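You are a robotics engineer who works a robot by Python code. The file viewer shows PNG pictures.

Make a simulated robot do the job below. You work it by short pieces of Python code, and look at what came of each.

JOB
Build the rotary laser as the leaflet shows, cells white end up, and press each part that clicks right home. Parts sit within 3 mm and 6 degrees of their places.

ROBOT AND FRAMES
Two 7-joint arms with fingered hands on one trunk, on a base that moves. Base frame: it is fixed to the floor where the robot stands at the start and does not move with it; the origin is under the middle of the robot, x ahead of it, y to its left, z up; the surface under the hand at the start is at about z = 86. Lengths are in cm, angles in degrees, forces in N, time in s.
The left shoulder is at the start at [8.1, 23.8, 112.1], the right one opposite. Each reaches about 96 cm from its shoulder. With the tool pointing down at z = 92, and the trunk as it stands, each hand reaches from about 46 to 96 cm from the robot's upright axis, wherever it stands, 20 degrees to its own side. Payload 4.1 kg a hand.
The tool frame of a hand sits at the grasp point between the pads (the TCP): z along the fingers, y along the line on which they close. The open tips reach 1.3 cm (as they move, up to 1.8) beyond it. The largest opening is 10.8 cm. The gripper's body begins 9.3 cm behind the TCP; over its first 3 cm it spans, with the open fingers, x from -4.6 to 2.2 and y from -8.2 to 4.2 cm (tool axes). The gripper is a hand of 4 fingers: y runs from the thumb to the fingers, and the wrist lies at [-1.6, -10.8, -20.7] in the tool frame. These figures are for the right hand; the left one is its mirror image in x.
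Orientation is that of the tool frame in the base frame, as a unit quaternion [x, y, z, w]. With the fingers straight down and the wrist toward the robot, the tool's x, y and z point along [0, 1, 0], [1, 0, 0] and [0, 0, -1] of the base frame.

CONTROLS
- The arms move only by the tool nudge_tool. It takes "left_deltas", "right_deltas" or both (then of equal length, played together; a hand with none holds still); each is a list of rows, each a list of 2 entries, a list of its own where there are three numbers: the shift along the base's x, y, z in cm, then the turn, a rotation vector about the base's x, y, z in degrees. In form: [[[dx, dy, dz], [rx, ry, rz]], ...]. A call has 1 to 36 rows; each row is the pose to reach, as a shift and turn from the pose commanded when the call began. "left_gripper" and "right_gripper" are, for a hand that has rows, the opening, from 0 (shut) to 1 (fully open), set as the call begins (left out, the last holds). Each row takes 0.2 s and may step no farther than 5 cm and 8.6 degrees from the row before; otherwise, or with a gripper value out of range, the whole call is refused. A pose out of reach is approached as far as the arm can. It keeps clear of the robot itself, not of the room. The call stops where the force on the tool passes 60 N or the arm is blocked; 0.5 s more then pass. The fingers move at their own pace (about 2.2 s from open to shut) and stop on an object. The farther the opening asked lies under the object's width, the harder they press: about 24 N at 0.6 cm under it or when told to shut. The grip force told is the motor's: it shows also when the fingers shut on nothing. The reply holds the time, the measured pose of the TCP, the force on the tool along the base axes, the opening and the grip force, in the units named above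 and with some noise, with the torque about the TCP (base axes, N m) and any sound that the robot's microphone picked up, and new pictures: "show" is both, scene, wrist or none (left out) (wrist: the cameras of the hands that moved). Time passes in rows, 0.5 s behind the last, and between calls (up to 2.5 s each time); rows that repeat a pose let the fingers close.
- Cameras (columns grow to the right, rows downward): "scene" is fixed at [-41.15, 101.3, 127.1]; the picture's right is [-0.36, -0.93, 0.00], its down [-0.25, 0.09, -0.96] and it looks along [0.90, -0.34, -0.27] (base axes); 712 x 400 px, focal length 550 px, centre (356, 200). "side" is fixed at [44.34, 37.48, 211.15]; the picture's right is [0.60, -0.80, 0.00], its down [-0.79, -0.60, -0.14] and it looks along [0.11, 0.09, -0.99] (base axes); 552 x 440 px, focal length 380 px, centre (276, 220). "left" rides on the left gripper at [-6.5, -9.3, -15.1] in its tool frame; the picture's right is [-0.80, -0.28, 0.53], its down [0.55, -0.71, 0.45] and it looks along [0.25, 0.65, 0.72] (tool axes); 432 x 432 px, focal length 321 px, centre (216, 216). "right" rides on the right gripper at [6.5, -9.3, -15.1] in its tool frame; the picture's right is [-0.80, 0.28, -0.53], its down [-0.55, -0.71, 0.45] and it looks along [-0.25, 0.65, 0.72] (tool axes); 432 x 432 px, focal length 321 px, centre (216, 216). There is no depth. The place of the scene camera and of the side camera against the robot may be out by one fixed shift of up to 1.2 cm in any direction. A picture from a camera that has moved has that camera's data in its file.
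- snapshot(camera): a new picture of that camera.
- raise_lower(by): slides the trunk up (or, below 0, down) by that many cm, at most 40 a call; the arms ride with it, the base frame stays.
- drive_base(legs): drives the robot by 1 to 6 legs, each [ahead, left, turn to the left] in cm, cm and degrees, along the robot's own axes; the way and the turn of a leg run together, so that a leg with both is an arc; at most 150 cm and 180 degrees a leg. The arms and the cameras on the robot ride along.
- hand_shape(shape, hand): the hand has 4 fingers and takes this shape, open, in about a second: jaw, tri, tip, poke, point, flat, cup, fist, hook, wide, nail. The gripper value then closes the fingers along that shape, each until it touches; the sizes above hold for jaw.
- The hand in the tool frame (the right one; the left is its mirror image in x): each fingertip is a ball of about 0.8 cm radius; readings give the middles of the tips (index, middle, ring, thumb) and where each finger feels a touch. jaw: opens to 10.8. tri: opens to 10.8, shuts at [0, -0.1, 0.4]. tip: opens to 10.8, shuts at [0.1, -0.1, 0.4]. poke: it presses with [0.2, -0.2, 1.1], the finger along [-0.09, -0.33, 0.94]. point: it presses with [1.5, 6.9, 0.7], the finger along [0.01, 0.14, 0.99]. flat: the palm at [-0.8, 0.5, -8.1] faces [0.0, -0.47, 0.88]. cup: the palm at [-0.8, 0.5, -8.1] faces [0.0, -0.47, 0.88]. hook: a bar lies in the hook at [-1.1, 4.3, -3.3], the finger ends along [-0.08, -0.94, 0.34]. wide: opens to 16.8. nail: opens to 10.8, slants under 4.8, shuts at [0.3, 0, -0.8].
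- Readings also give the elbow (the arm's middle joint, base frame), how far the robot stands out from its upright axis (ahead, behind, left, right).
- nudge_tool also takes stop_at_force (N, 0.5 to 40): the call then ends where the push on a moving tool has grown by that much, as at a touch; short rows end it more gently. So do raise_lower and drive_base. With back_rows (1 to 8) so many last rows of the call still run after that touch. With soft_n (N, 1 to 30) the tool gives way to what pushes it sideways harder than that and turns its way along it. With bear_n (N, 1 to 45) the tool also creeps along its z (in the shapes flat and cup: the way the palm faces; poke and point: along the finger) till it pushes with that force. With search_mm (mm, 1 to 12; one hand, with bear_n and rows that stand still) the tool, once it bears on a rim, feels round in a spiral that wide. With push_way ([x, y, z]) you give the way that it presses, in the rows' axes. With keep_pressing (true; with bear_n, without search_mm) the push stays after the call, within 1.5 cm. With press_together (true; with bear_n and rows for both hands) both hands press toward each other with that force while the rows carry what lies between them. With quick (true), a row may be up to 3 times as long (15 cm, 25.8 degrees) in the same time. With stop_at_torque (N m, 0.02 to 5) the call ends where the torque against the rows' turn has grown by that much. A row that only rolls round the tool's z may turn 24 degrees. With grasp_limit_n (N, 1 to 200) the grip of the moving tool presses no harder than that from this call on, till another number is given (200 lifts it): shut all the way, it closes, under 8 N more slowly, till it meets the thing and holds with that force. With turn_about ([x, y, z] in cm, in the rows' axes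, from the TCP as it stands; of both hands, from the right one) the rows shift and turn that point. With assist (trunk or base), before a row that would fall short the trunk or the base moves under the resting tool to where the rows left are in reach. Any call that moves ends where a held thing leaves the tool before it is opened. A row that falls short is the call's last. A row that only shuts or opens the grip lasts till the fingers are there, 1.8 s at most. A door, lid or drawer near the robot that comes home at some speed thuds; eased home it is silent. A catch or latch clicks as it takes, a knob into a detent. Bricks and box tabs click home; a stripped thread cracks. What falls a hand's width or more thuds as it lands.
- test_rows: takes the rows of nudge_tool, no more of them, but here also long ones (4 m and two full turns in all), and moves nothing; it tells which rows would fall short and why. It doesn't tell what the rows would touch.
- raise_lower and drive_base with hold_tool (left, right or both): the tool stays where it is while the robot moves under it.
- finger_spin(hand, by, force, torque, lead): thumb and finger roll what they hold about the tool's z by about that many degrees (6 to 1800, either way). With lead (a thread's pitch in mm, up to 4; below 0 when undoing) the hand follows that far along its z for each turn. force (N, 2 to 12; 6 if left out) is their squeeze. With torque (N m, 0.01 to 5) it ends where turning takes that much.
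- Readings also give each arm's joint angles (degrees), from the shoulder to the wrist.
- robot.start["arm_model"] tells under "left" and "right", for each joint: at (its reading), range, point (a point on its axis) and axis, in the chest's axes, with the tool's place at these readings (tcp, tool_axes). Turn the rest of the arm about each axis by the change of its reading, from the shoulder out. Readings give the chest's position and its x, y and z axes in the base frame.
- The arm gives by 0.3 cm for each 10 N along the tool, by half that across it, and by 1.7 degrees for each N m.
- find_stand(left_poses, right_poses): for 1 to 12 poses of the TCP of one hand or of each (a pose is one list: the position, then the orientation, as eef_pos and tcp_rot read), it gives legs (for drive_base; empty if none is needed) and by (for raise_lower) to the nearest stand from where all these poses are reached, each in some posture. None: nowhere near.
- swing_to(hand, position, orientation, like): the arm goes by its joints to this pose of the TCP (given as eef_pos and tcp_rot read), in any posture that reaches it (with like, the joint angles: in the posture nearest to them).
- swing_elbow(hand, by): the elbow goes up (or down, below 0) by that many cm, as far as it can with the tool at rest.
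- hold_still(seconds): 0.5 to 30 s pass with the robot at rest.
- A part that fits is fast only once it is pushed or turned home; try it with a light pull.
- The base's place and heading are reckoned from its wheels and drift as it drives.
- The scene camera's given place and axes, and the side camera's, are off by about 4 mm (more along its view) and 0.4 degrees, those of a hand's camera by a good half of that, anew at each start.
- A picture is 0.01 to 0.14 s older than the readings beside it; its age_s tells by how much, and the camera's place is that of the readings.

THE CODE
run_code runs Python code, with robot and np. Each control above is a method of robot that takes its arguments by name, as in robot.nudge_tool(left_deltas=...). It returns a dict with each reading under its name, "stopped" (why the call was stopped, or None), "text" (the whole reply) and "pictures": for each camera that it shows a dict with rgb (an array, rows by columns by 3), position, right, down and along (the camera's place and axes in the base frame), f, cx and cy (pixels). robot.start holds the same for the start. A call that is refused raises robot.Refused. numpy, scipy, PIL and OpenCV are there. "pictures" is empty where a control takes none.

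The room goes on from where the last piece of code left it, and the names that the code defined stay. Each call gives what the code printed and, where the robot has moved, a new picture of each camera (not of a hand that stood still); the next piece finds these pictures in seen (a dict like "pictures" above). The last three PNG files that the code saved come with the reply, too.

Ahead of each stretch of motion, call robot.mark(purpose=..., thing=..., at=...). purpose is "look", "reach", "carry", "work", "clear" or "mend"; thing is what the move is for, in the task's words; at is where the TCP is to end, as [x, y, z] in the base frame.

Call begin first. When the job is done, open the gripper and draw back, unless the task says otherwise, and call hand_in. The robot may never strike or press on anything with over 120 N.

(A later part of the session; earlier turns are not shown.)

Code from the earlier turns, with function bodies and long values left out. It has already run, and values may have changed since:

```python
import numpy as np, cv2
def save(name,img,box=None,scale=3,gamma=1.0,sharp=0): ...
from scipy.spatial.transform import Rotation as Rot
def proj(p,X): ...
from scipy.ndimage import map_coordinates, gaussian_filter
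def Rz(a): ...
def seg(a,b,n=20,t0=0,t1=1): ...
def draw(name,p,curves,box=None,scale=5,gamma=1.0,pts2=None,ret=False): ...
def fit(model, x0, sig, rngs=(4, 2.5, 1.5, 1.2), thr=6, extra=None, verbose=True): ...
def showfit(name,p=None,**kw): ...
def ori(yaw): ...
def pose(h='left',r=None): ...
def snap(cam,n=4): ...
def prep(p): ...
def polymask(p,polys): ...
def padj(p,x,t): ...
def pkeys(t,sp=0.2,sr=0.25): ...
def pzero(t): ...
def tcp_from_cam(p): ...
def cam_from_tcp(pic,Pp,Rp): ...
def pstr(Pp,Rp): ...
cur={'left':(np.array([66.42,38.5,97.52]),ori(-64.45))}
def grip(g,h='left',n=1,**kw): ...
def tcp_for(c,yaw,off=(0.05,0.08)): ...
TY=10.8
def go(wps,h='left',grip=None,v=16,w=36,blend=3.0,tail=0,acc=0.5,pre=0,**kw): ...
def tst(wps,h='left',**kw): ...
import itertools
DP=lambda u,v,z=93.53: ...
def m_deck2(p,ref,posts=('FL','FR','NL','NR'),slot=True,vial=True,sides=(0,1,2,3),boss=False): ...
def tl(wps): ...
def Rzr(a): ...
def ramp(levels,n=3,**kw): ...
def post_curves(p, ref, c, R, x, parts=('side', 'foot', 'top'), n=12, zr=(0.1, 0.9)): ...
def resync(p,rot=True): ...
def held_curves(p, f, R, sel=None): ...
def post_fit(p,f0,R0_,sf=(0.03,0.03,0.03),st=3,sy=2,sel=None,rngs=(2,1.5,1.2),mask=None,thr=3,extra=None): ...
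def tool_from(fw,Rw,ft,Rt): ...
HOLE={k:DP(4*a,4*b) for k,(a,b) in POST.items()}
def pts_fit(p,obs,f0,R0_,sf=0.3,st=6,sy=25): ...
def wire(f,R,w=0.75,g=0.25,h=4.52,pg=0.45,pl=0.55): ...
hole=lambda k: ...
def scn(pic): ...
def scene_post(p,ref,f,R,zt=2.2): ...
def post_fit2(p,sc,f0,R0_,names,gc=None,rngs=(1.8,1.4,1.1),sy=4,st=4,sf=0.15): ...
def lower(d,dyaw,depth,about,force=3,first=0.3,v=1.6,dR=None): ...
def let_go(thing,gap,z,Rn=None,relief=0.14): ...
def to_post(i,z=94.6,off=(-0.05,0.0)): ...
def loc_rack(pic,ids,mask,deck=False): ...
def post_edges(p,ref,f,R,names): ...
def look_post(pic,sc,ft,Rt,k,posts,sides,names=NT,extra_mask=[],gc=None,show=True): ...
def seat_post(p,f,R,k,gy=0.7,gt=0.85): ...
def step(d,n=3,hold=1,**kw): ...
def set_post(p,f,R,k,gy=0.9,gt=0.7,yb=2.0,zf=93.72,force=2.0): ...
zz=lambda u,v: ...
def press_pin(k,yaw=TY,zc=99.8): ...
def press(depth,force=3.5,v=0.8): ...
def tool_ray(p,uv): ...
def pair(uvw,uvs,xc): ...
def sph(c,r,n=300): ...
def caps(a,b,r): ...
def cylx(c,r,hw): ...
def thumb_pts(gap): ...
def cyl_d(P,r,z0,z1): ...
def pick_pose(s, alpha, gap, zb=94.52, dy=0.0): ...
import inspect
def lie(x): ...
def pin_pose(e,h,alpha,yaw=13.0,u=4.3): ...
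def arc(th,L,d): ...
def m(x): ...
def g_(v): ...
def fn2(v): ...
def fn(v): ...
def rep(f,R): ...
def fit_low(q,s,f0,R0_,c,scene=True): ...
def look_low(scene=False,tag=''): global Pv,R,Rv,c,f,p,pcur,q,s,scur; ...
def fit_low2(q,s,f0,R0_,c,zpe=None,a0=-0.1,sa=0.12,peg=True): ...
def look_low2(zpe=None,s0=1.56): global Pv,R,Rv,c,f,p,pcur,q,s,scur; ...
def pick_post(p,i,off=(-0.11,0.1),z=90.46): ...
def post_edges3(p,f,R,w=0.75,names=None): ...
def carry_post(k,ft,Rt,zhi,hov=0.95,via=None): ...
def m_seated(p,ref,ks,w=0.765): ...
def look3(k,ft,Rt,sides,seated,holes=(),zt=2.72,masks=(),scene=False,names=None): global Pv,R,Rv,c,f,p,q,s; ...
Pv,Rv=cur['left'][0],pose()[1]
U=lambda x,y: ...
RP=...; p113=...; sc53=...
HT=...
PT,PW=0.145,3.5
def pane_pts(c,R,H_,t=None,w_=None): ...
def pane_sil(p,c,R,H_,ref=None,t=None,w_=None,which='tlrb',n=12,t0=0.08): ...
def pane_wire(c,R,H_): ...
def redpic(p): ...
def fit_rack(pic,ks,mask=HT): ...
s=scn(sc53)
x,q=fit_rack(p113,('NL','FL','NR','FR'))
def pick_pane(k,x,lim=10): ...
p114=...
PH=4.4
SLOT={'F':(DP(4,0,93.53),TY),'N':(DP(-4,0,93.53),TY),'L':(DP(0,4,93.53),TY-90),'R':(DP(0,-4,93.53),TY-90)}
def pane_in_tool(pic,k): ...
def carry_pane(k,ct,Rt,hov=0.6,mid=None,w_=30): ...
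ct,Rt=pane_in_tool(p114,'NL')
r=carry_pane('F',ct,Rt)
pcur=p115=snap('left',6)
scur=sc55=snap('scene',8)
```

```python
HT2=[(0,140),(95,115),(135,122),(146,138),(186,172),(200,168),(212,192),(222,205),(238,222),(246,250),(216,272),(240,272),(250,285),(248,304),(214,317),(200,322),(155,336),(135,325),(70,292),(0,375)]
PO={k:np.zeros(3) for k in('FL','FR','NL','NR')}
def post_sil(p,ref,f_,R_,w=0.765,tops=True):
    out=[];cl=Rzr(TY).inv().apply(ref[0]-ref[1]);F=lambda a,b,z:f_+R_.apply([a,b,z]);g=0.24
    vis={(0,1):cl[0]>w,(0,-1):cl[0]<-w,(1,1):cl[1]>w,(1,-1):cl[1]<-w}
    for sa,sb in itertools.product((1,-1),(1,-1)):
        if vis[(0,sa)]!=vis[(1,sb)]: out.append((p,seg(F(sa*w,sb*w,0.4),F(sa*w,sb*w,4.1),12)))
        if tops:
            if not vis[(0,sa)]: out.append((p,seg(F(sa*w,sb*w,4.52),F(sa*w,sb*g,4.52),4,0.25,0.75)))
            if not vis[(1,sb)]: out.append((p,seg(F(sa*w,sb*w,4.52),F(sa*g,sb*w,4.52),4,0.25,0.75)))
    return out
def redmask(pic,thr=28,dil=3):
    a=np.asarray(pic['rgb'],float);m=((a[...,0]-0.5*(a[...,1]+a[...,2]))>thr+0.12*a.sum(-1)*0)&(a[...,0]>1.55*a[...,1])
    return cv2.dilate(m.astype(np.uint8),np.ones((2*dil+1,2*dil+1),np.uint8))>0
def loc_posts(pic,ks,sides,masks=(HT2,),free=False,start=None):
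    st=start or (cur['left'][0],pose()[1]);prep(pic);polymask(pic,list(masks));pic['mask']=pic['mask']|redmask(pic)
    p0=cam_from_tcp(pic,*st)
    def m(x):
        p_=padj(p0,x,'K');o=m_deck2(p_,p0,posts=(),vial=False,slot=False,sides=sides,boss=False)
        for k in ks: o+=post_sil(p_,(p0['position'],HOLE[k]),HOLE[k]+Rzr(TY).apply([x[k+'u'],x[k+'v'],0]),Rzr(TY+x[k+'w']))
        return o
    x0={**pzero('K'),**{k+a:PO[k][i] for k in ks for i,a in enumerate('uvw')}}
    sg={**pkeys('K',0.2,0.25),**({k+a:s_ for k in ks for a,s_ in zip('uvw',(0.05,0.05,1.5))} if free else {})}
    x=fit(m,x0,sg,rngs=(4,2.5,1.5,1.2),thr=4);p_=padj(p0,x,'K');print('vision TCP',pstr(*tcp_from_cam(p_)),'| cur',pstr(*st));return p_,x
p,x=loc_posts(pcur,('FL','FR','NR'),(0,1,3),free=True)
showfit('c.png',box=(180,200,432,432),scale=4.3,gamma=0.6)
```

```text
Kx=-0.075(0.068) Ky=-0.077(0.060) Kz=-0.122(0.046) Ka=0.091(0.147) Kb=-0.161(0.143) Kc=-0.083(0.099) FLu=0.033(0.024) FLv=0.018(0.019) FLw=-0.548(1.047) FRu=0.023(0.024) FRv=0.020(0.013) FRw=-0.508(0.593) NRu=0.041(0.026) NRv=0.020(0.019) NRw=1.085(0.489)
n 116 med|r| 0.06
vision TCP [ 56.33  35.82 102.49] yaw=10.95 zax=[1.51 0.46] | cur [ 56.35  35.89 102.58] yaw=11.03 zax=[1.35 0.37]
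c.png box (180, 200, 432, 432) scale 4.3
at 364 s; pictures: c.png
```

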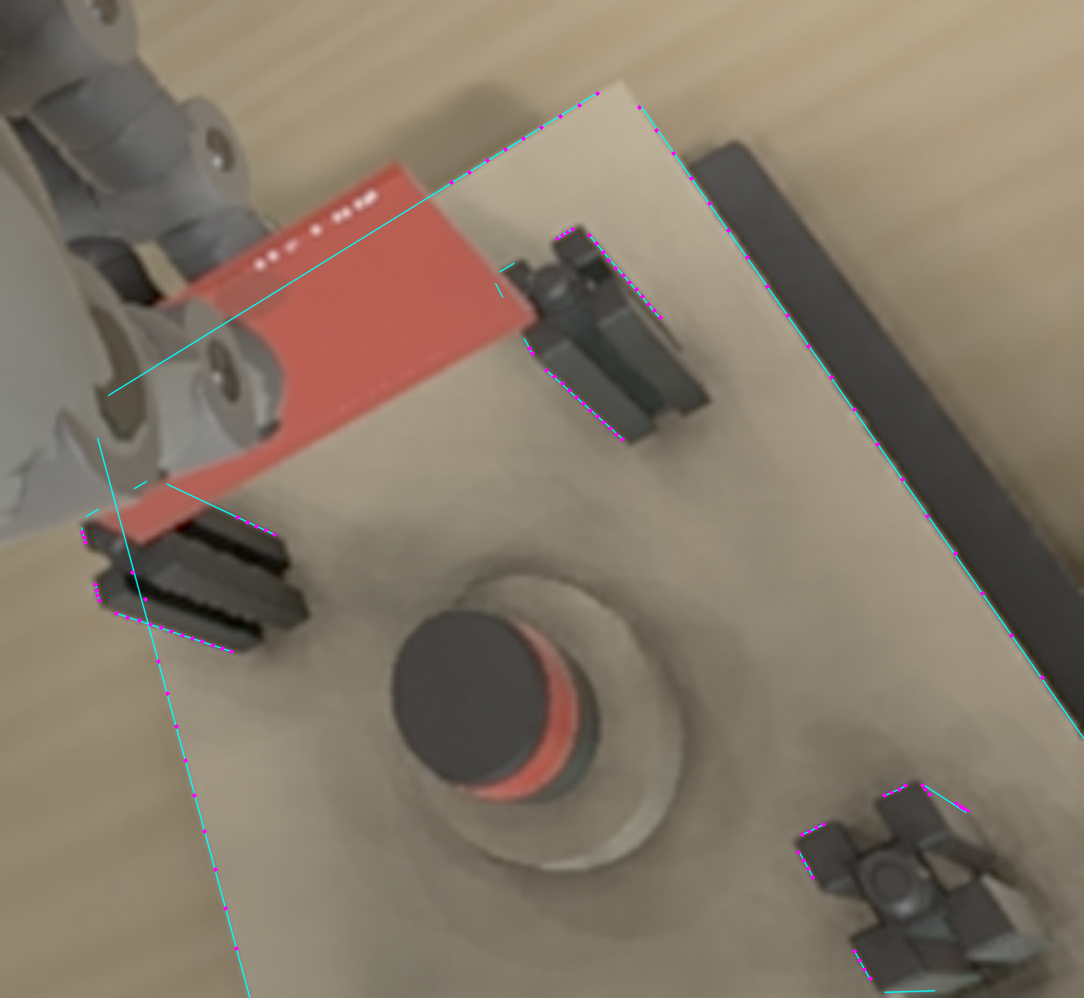

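```python
def look_pane(k,ct,Rt,ks,sides,smask=(),masks=(HT2,),freeH=False,swhich='tlrb',hwhich='tlrb',box=(180,215,340,360),show=True):
    global p,q,s,cP,RPn,Pv,Rv,PH
    p,_=loc_posts(pcur,ks,sides,masks=masks);fitM,fitE=fit.M,fit.E
    if show: showfit('c.png',box=(150,130,432,432),scale=3.4,gamma=0.6)
    Pv,Rv=tcp_from_cam(p);q=redpic(polymask(dict(p),list(masks)))
    s=redpic(polymask(scn(scur),list(smask)))
    c0,R0_=Pv+Rv.apply(ct),Rv*Rt
    RR=lambda x:Rot.from_rotvec(np.radians([x['ra'],x['rb'],x['rc']]))*R0_;CC=lambda x:np.array([x['x'],x['y'],x['z']])
    def m(x):
        so=x['su']*s['right']+x['sv']*s['down']
        return pane_sil(q,CC(x),RR(x),x['H'],ref=(c0,R0_),w_=x['W'],which=hwhich)+pane_sil(s,CC(x)+so,RR(x),x['H'],ref=(c0,R0_),w_=x['W'],which=swhich,n=10)
    sg=dict(x=0.15,y=0.15,z=0.15,ra=3,rb=3,rc=3,su=0.04,sv=0.04)
    if freeH: sg.update(H=0.3,W=0.05)
    x=fit(m,dict(x=c0[0],y=c0[1],z=c0[2],ra=0,rb=0,rc=0,H=PH,W=PW,su=0,sv=0),sg,rngs=(4,2.5,1.5,1.2),thr=8)
    cP,RPn=CC(x),RR(x);look_pane.x=x
    S,yw=SLOT[k];Rs=Rzr(yw);F=pane_pts(cP,RPn,x['H'])
    for nm,b,z in(('bottom +',1,1),('bottom -',-1,1),('top mid',0,0)): print(nm,np.round(Rs.inv().apply(F(0,b,z)-S)-[0,b*PW,4.52],3))
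    print('rot in slot frame (pitch,swing,yaw)',np.round(np.degrees((Rs.inv()*RPn).as_rotvec()),2))
    if show:
        ws=[c_ for kk in('FL','FR','NL','NR') for c_ in wire(HOLE[kk],Rzr(TY))[1::3][:4]]
        draw('a.png',q,pane_wire(cP,RPn,x['H'])+ws,box=box,scale=1000/(box[2]-box[0]),gamma=0.6,pts2=np.vstack([e_[0][e_[2]] for m_,e_ in zip(fit.M,fit.E) if m_[0] is q]))
        if swhich:
            uv=proj(s,cP[None])[0].astype(int)
            draw('b.png',s,pane_wire(cP,RPn,x['H'])+ws,box=(uv[0]-30,uv[1]-10,uv[0]+30,uv[1]+40),scale=16,gamma=0.7,pts2=np.vstack([e_[0][e_[2]] for m_,e_ in zip(fit.M,fit.E) if m_[0] is s]))
    return Rv.inv().apply(cP-Pv),Rv.inv()*RPn
SM=[[(455,150),(490,150),(490,163),(482,166),(481,176),(472,176),(471,167),(462,168)],[(481,182),(495,182),(495,200),(481,200)]]
ct2,Rt2=look_pane('F',ct,Rt,('FL','FR','NR'),(0,1,3),smask=SM,freeH=True);print(ct2)
```

```text
Kx=-0.152(0.033) Ky=-0.142(0.029) Kz=-0.149(0.029) Ka=0.227(0.080) Kb=-0.298(0.093) Kc=-0.107(0.044)
n 116 med|r| 0.13
vision TCP [ 56.29  35.79 102.51] yaw=10.92 zax=[1.65 0.6 ] | cur [ 56.35  35.89 102.58] yaw=11.03 zax=[1.35 0.37]
c.png box (150, 130, 432, 432) scale 3.4
x=56.356(0.051) y=35.626(0.028) z=102.987(0.076) ra=0.476(0.425) rb=3.986(0.848) rc=0.662(0.257) su=-0.030(0.031) sv=-0.011(0.036) H=4.370(0.089) W=3.478(0.014)
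n 82 med|r| 0.12
bottom + [-0.32 -0.05  0.67]
bottom - [-0.28 -0.05  0.48]
top mid [-0.03 -0.16  4.94]
rot in slot frame (pitch,swing,yaw) [1.48 3.5  0.41]
a.png box (180, 215, 340, 360) scale 6.25
b.png box (np.int64(445), np.int64(155), np.int64(505), np.int64(205)) scale 16
[-0.17  0.05 -0.48]
at 364 s; pictures: c.png, a.png, b.png
```

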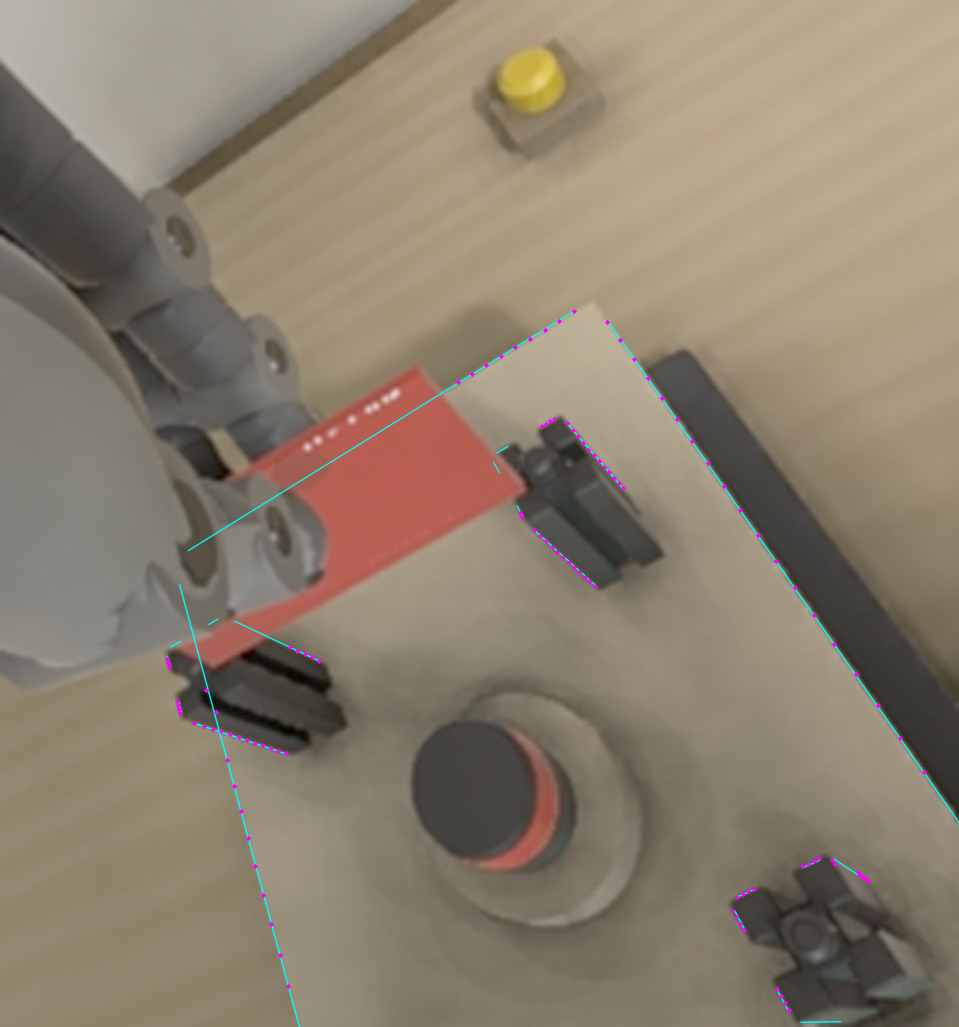

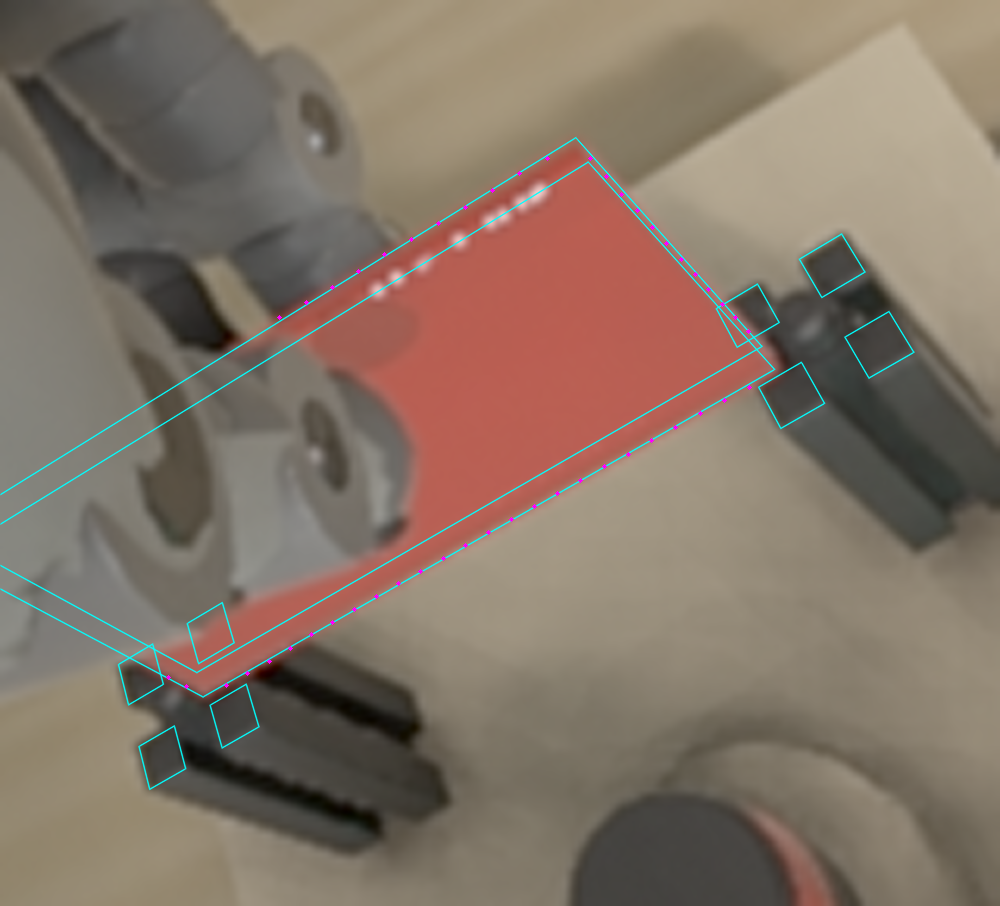

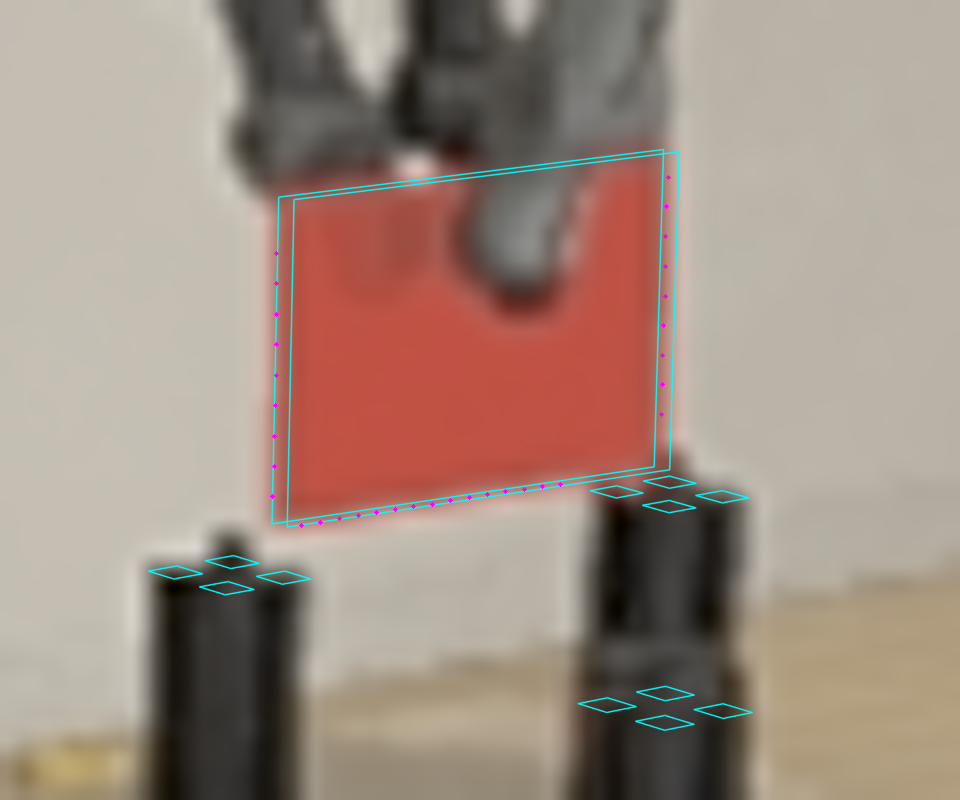

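```python
src=inspect.getsource(look_pane)
src=src.replace("pane_sil(s,CC(x)+so,RR(x),x['H'],ref=(c0,R0_),w_=x['W'],which=swhich,n=10)","pane_sil(s,CC(x)+so,RR(x),x['H']-0.05,ref=(c0,R0_),w_=x['W']-x['sb'],which=swhich,n=10)").replace("su=0.04,sv=0.04)","su=0.03,sv=0.04,sb=0.04)").replace("su=0,sv=0)","su=0,sv=0,sb=0.07)")
LP_SRC=src;exec(src)
ct2,Rt2=look_pane('F',ct2,Rt2,('FL','FR','NR'),(0,1,3),smask=SM,freeH=True,swhich='lrb');print(ct2)
ct3,Rt3=look_pane('F',ct2,Rt2,('FL','FR','NR'),(0,1,3),smask=SM,freeH=False,swhich='lrb',show=False);print(ct3)
```

```text
Kx=-0.152(0.033) Ky=-0.142(0.029) Kz=-0.149(0.029) Ka=0.227(0.080) Kb=-0.298(0.093) Kc=-0.107(0.044)
n 116 med|r| 0.13
vision TCP [ 56.29  35.79 102.51] yaw=10.92 zax=[1.65 0.6 ] | cur [ 56.35  35.89 102.58] yaw=11.03 zax=[1.35 0.37]
c.png box (150, 130, 432, 432) scale 3.4
x=56.390(0.043) y=35.670(0.025) z=102.928(0.064) ra=-0.271(0.396) rb=0.153(0.740) rc=-0.239(0.247) su=-0.016(0.025) sv=-0.009(0.035) sb=0.097(0.029) H=4.363(0.079) W=3.501(0.015)
n 81 med|r| 0.06
bottom + [-0.28 -0.03  0.6 ]
bottom - [-0.27 -0.03  0.45]
top mid [ 0.01 -0.13  4.88]
rot in slot frame (pitch,swing,yaw) [1.25 3.7  0.17]
a.png box (180, 215, 340, 360) scale 6.25
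b.png box (np.int64(444), np.int64(156), np.int64(504), np.int64(206)) scale 16
[-0.13  0.09 -0.42]
Kx=-0.152(0.033) Ky=-0.142(0.029) Kz=-0.149(0.029) Ka=0.227(0.080) Kb=-0.298(0.093) Kc=-0.107(0.044)
n 116 med|r| 0.13
vision TCP [ 56.29  35.79 102.51] yaw=10.92 zax=[1.65 0.6 ] | cur [ 56.35  35.89 102.58] yaw=11.03 zax=[1.35 0.37]
x=56.376(0.026) y=35.663(0.014) z=102.950(0.036) ra=0.169(0.260) rb=-0.300(0.222) rc=0.062(0.214) su=-0.017(0.022) sv=-0.017(0.030) sb=0.093(0.024)
n 82 med|r| 0.08
bottom + [-0.28 -0.03  0.59]
bottom - [-0.25 -0.03  0.42]
top mid [-0.01 -0.13  4.9 ]
rot in slot frame (pitch,swing,yaw) [1.36 3.37 0.23]
[-0.14  0.08 -0.44]
at 364 s; pictures: c.png, a.png, b.png
```

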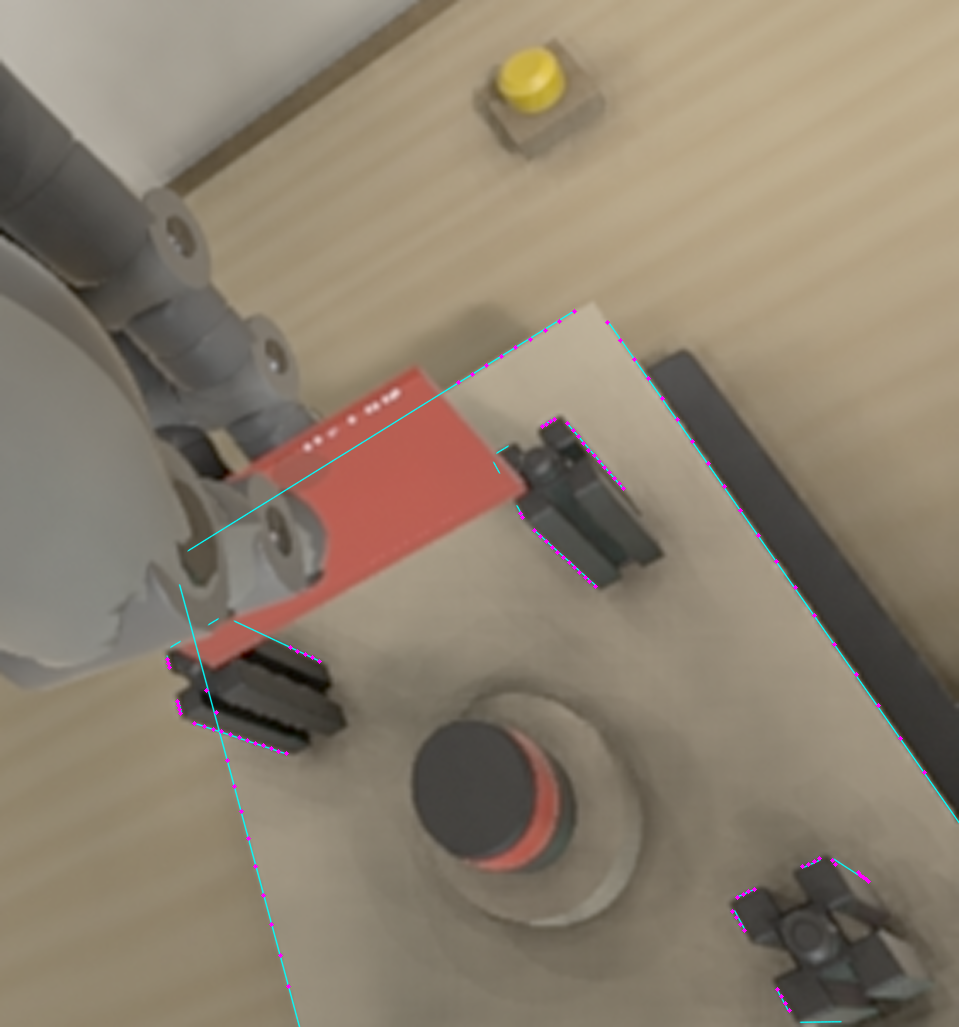

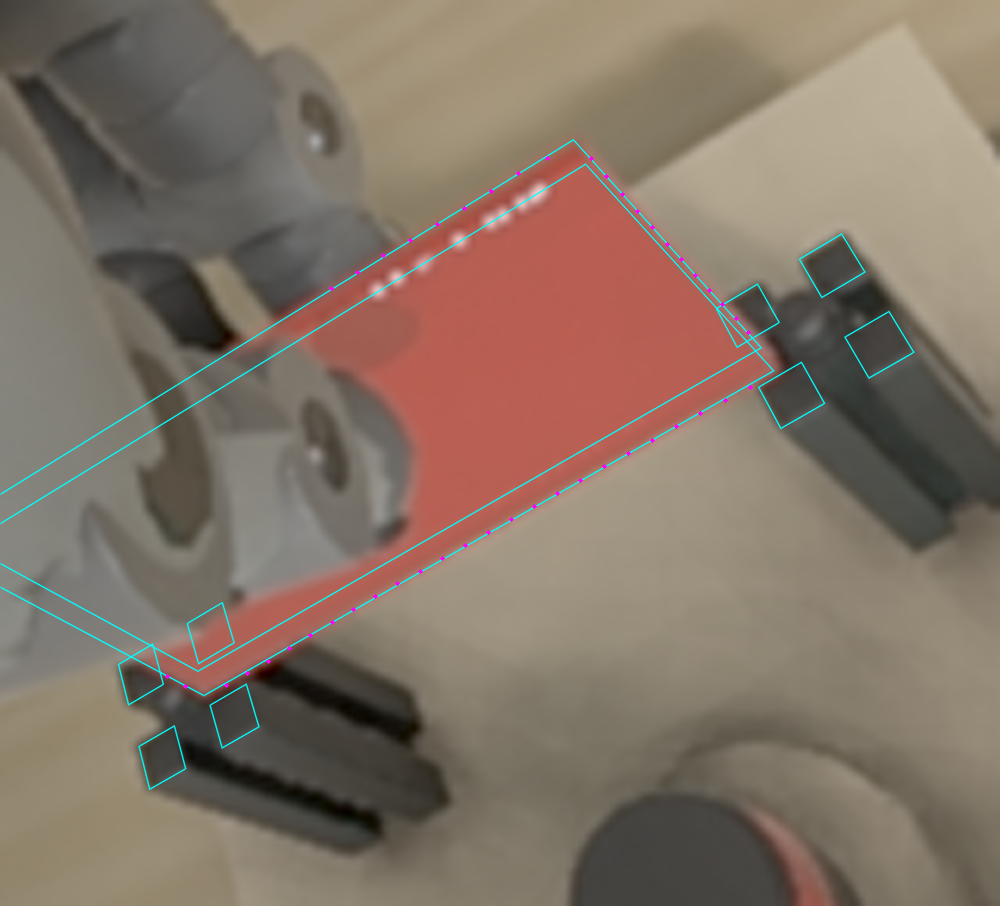

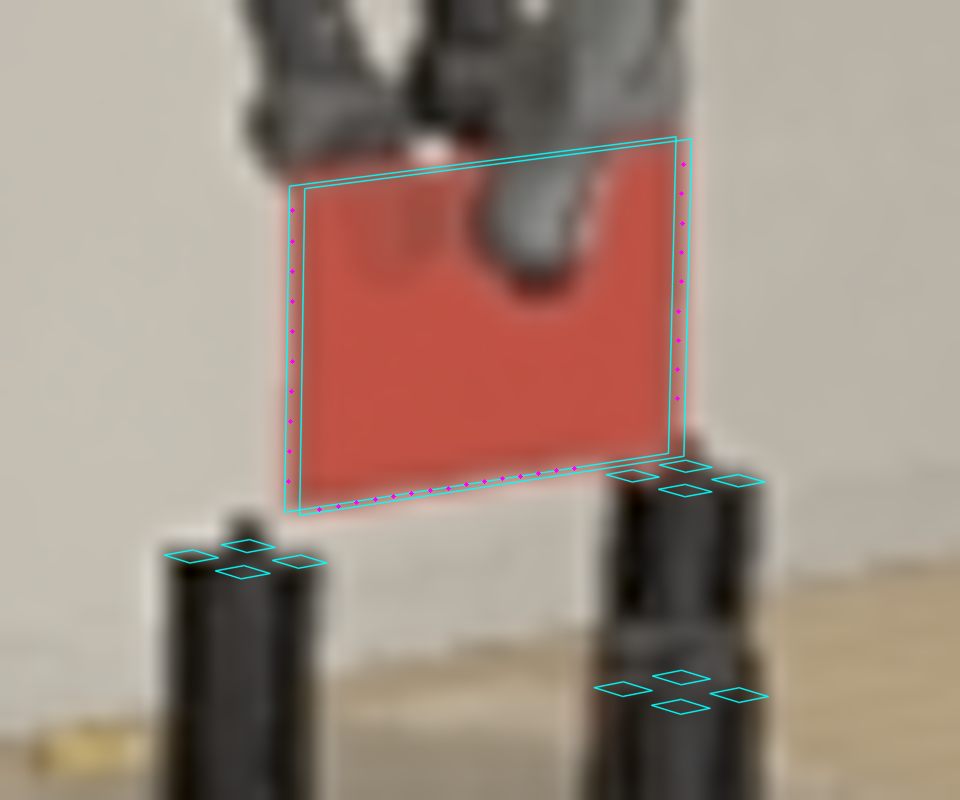

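```python
def set_pane(k,depth,force=1.8,g=1.0,v=1.2,off=(0,0)):
    resync(p,rot=False)
    S,yw=SLOT[k];Rs=Rzr(yw);b=pane_pts(cP,RPn,PH)(0,0,1)
    dR=Rot.from_rotvec((Rs*RPn.inv()).as_rotvec()*g)
    hgt=b[2]-98.05
    return lower((S+Rs.apply([off[0],off[1],0])-b)[:2],0,hgt+depth,b,dR=dR,first=max(0.02,hgt-0.3),force=force,v=v)
r=set_pane('F',0.6);print(r.get('left_touch'))
pcur=p116=snap('left',6);scur=sc56=snap('scene',8)
def sm_for(c_):
    uv=proj(scn(scur),np.asarray(c_)[None])[0];d=uv-np.array([474.3,166.0])
    return [[tuple(np.array(t)+d) for t in SM[0]],SM[1],[(451,184),(465,184),(465,212),(451,212)]]
ct3,Rt3=look_pane('F',ct3,Rt3,('FL','FR','NR'),(0,1,3),smask=sm_for(cur['left'][0]+[0,0,0.44]),swhich='lrb')
```

```text
t=366.5 stop=None pos=[ 56.58  35.95 101.32] yaw=11.09 z_axis=[ 4.5 -0.3] F=[-0.9, 0.0, -0.8] T=[0.02, -0.02, -0.01] gap=0.02 grip=9.8
   | left_touch: [[-0.9, -0.01, 0.39], [0.89, 0.08, 0.35], -, [-0.01, -0.34, 0.32]]
   | left joints allow a turn about the tool's z of: [250.0, -100.0]
went down 1.13 None
[[-0.9, -0.01, 0.39], [0.89, 0.08, 0.35], None, [-0.01, -0.34, 0.32]]
Kx=-0.034(0.029) Ky=-0.002(0.027) Kz=-0.073(0.027) Ka=0.259(0.077) Kb=-0.371(0.090) Kc=-0.038(0.046)
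n 103 med|r| 0.13
vision TCP [ 56.36  35.97 101.42] yaw=11.04 zax=[ 4.87 -0.04] | cur [ 56.29  35.91 101.4 ] yaw=11.09 zax=[ 4.5 -0.3]
c.png box (150, 130, 432, 432) scale 3.4
x=56.431(0.030) y=35.849(0.015) z=101.892(0.038) ra=-0.320(0.303) rb=0.557(0.224) rc=-0.032(0.268) su=-0.017(0.024) sv=-0.019(0.031) sb=0.082(0.028)
n 73 med|r| 0.06
bottom + [-0.    0.03 -0.56]
bottom - [ 0.03  0.03 -0.55]
top mid [0.08 0.04 3.84]
rot in slot frame (pitch,swing,yaw) [-0.1   0.92  0.25]
a.png box (180, 215, 340, 360) scale 6.25
b.png box (np.int64(443), np.int64(160), np.int64(503), np.int64(210)) scale 16
at 366 s; pictures: scene, left, side, c.png, a.png, b.png
```

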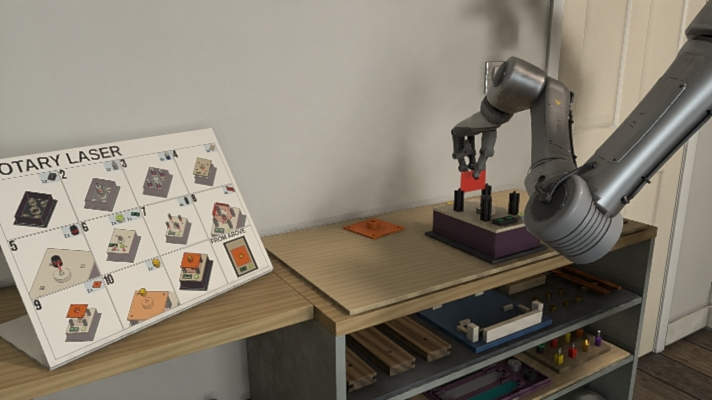

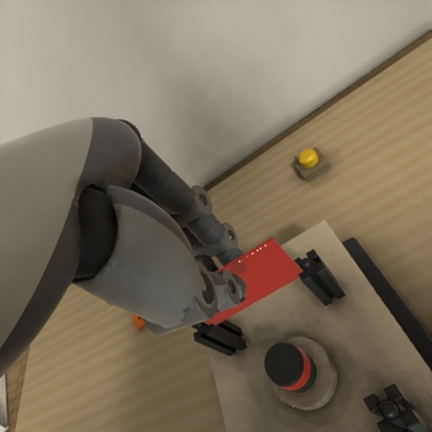

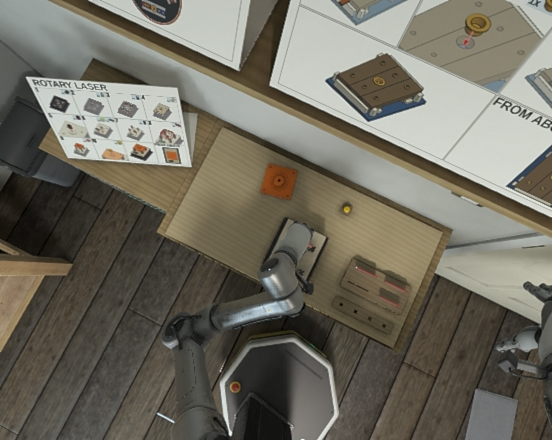

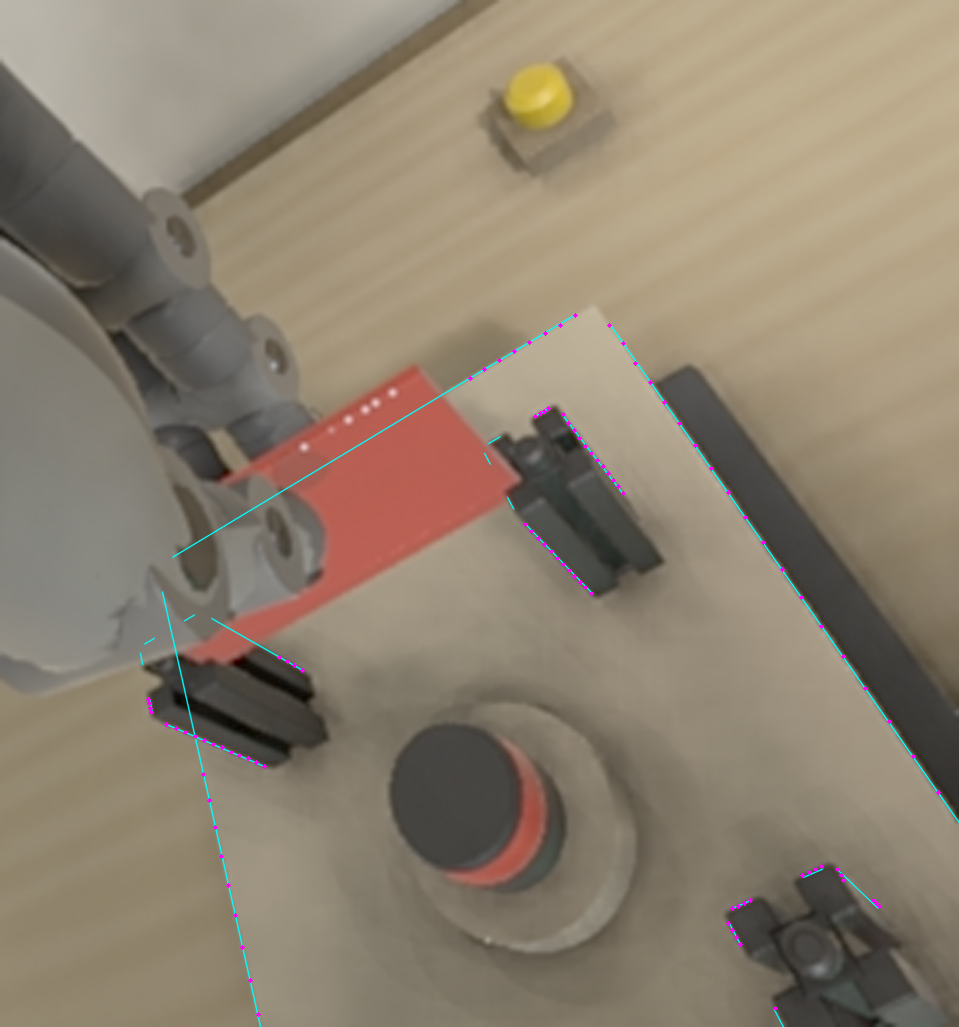

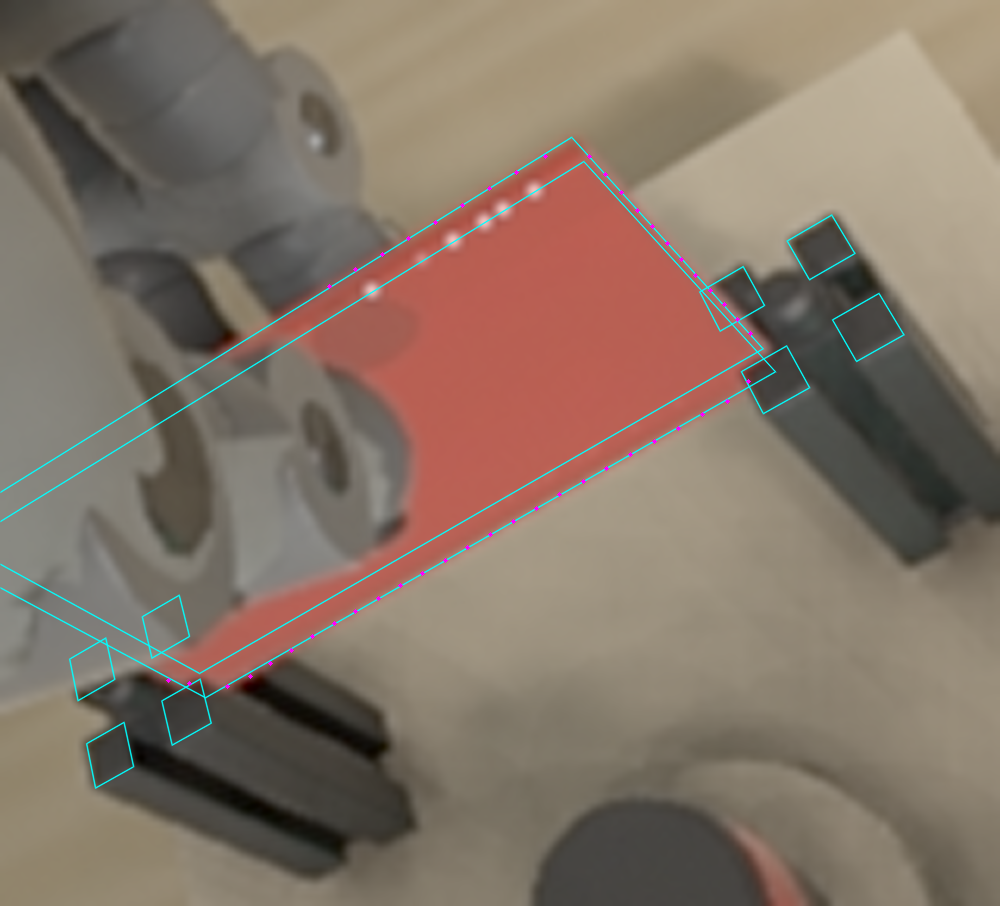

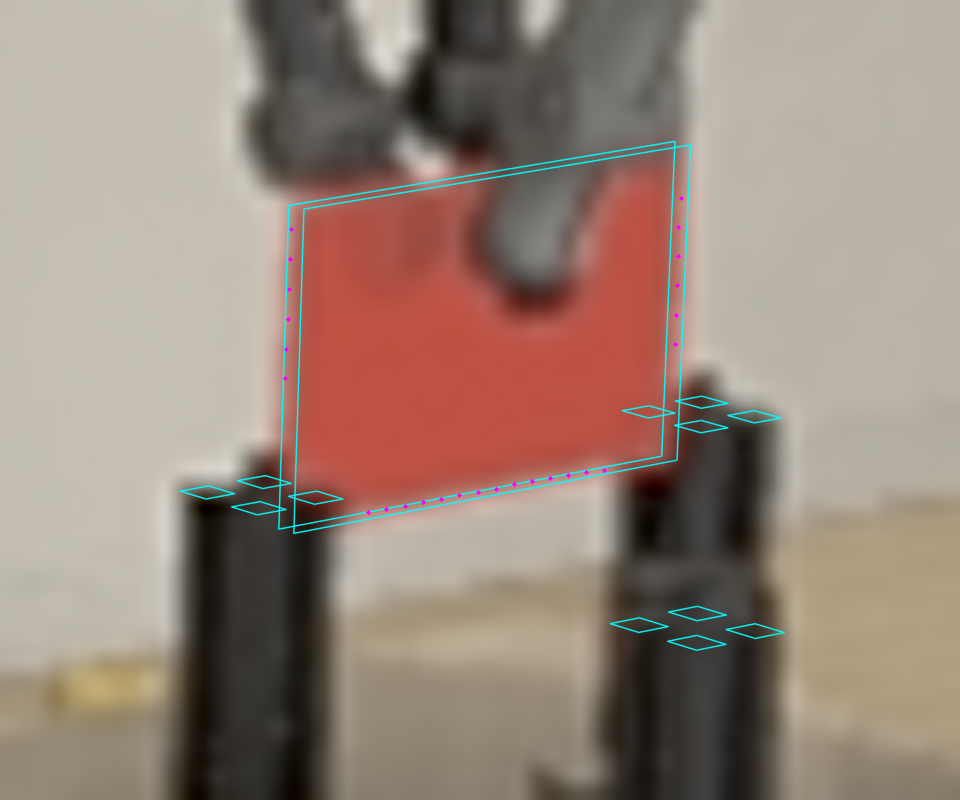

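```python
def slide_pane(k,left=0.0,force=1.8,v=2.2):
    resync(p,rot=False)
    S,yw=SLOT[k];Rs=Rzr(yw);F=pane_pts(cP,RPn,PH);b=F(0,0,1);t=F(0,0,0.18)
    dR=Rot.from_rotvec((Rs*RPn.inv()).as_rotvec()*0.8)
    return lower((S-t)[:2]*0.9,0,b[2]-93.53-left,t,dR=dR,first=1.0,force=force,v=v)
r=slide_pane('F',left=0.0);print(r.get('left_touch'))
pcur=p117=snap('left',6);scur=sc57=snap('scene',8)
p,_=loc_posts(pcur,('FL','FR','NR'),(0,1,3));Pv,Rv=tcp_from_cam(p)
cP,RPn=Pv+Rv.apply(ct3),Rv*Rt3;print(Rz(-TY)@(cP-SLOT['F'][0]))
ws=[c_ for kk in('FL','FR','NL','NR') for c_ in wire(HOLE[kk],Rzr(TY))[1::3][:4]]
draw('a.png',p,pane_wire(cP,RPn,PH)+ws,box=(150,200,340,360),scale=5.5,gamma=0.6)
draw('b.png',scn(scur),pane_wire(cP,RPn,PH)+ws,box=(445,172,505,222),scale=16,gamma=0.7)
```

```text
t=369.6 stop=stopped in row 11 (left hand): the force on the tool changed by as much as was asked; the commanded pose now lies on the row's line, as far along as the tool got pos=[56.39 35.97 97.54] yaw=11.11 z_axis=[ 5.56 -0.28] F=[0.4, -0.1, 0.9] T=[0.01, -0.01, 0.01] gap=0.02 grip=10.3
   | left_touch: [[-0.88, 0.03, 0.43], [0.93, -0.01, 0.28], -, [-0.2, -0.19, 0.4]]
   | left joints allow a turn about the tool's z of: [250.0, -110.0]
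   | stopped in row 11 (left hand): the force on the tool changed by as much as was asked; the commanded pose now lies on the row's line, as far along as the tool got
went down 3.78 None
[[-0.88, 0.03, 0.43], [0.93, -0.01, 0.28], None, [-0.2, -0.19, 0.4]]
Kx=-0.132(0.019) Ky=0.035(0.020) Kz=-0.187(0.021) Ka=0.134(0.068) Kb=-0.301(0.070) Kc=-0.137(0.045)
n 94 med|r| 0.15
vision TCP [56.26 35.97 97.52] yaw=10.97 zax=[ 5.86 -0.16] | cur [56.3  35.92 97.64] yaw=11.11 zax=[ 5.56 -0.28]
[-0.02  0.06  4.46]
a.png box (150, 200, 340, 360) scale 5.5
b.png box (445, 172, 505, 222) scale 16
at 370 s; pictures: scene, left, side, a.png, b.png
```

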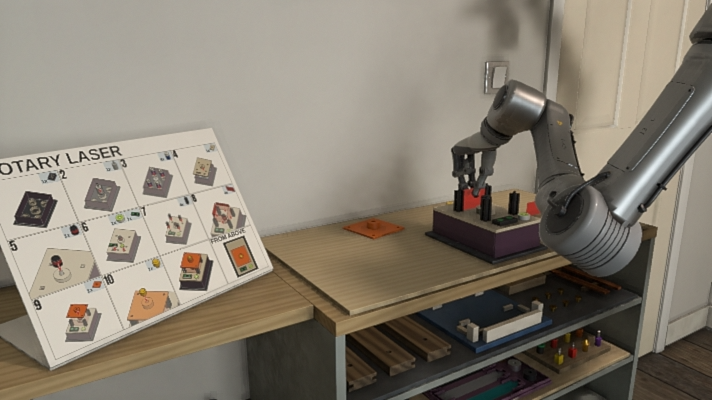

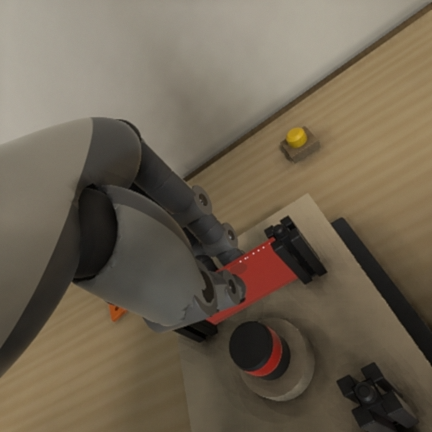

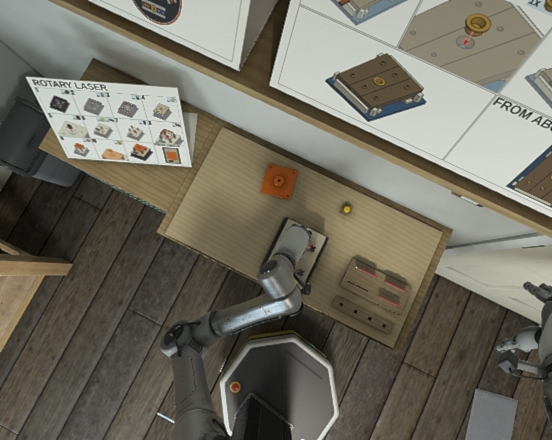

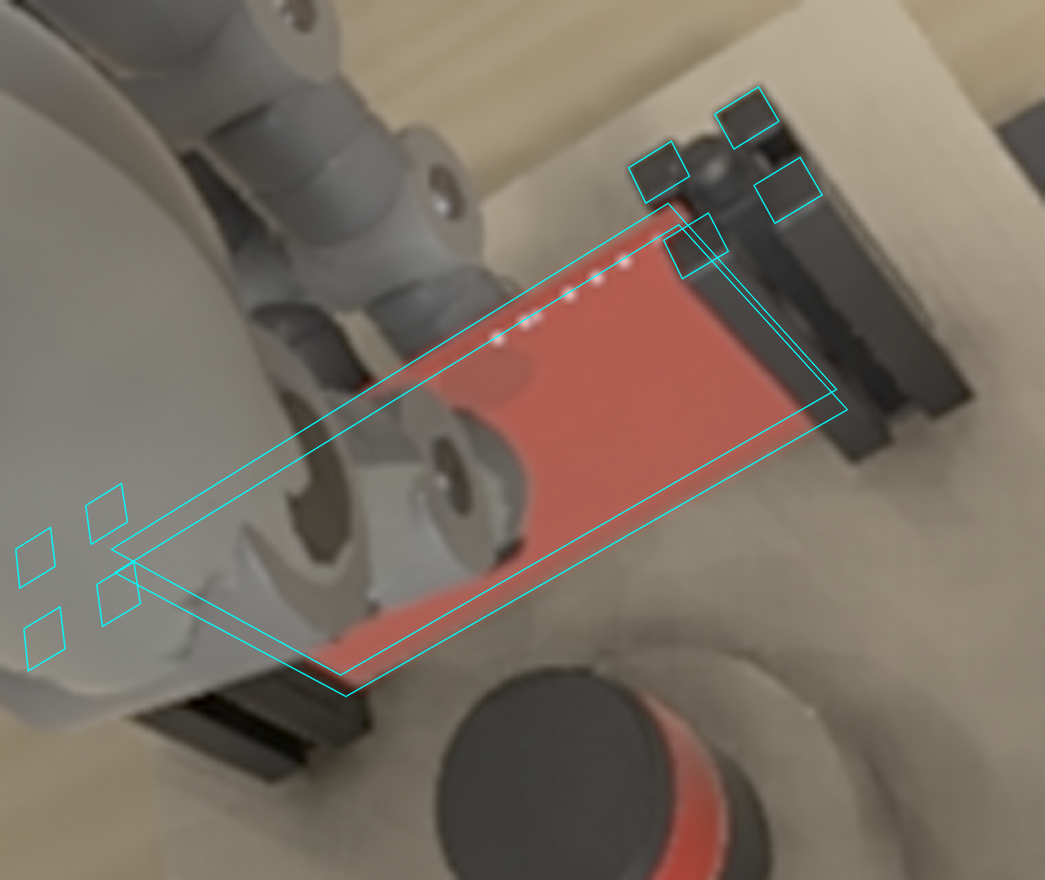

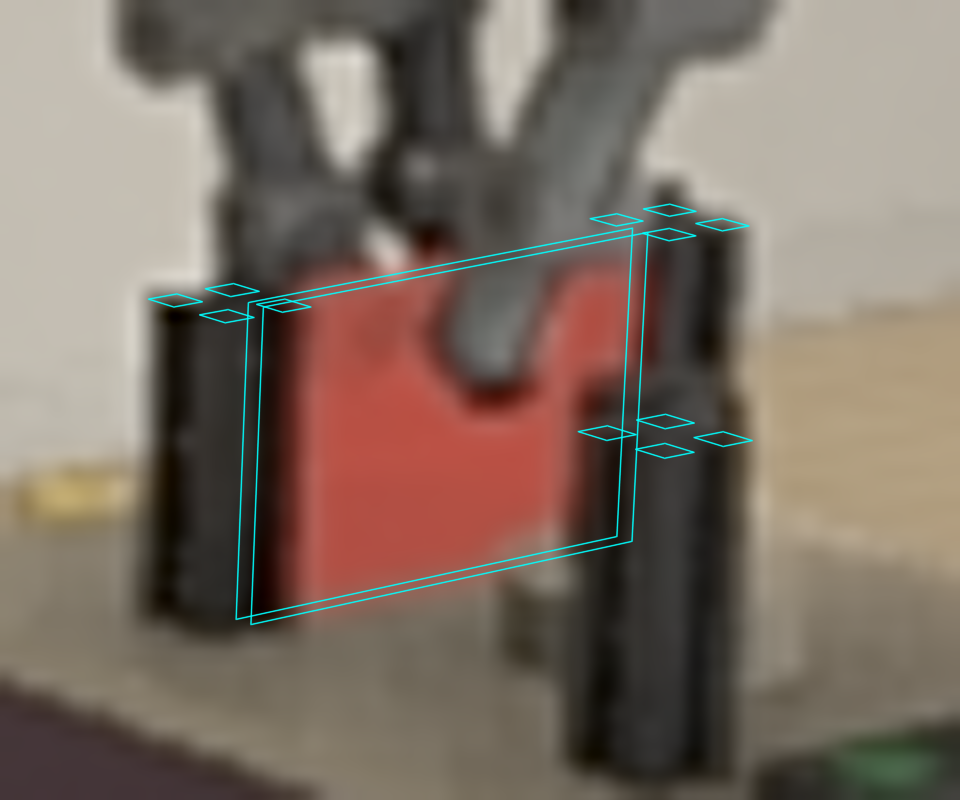

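```python
resync(p,rot=False)
robot.mark(purpose="work",thing="red pane",at=[56.27,35.95,97.45])
r=step([0.01,-0.02,-0.3],n=3,hold=3);print(r.get('left_touch'))
pcur=p118=snap('left',6)
p,_=loc_posts(pcur,('FL','FR','NR'),(0,1,3));Pv,Rv=tcp_from_cam(p)
q=redpic(polymask(dict(p),[HT2,[(262,225),(330,225),(330,290),(296,284)]]))
def m(x): return pane_sil(q,SLOT['F'][0]+Rzr(TY).apply([x['u'],0,x['z']]),Rzr(TY),PH,which='tb')
x=fit(m,dict(u=0,z=4.4),dict(u=0.05,z=0.2),rngs=(2,1.4,1.1),thr=8)
```

```text
t=371.3 stop=None pos=[56.46 35.98 97.42] yaw=11.11 z_axis=[ 5.63 -0.19] F=[-0.5, 0.5, 5.5] T=[0.0, 0.05, 0.0] gap=0.02 grip=10.4
   | left_mean force: [-0.63, 0.35, 6.14]
   | left_touch: [[-0.87, 0.04, 0.35], [1.02, 0.08, 0.26], -, [-0.11, -0.28, 0.28]]
   | left joints allow a turn about the tool's z of: [250.0, -110.0]
   heard None
[[-0.87, 0.04, 0.35], [1.02, 0.08, 0.26], None, [-0.11, -0.28, 0.28]]
Kx=-0.034(0.018) Ky=-0.084(0.019) Kz=0.161(0.021) Ka=0.138(0.066) Kb=-0.374(0.067) Kc=-0.068(0.045)
n 93 med|r| 0.15
vision TCP [56.33 35.88 97.46] yaw=11.04 zax=[ 6.   -0.06] | cur [56.27 35.95 97.22] yaw=11.11 zax=[ 5.63 -0.19]
u=-0.043(0.030) z=4.536(0.047)
n 29 med|r| 0.05
at 371 s; pictures: scene, side
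```

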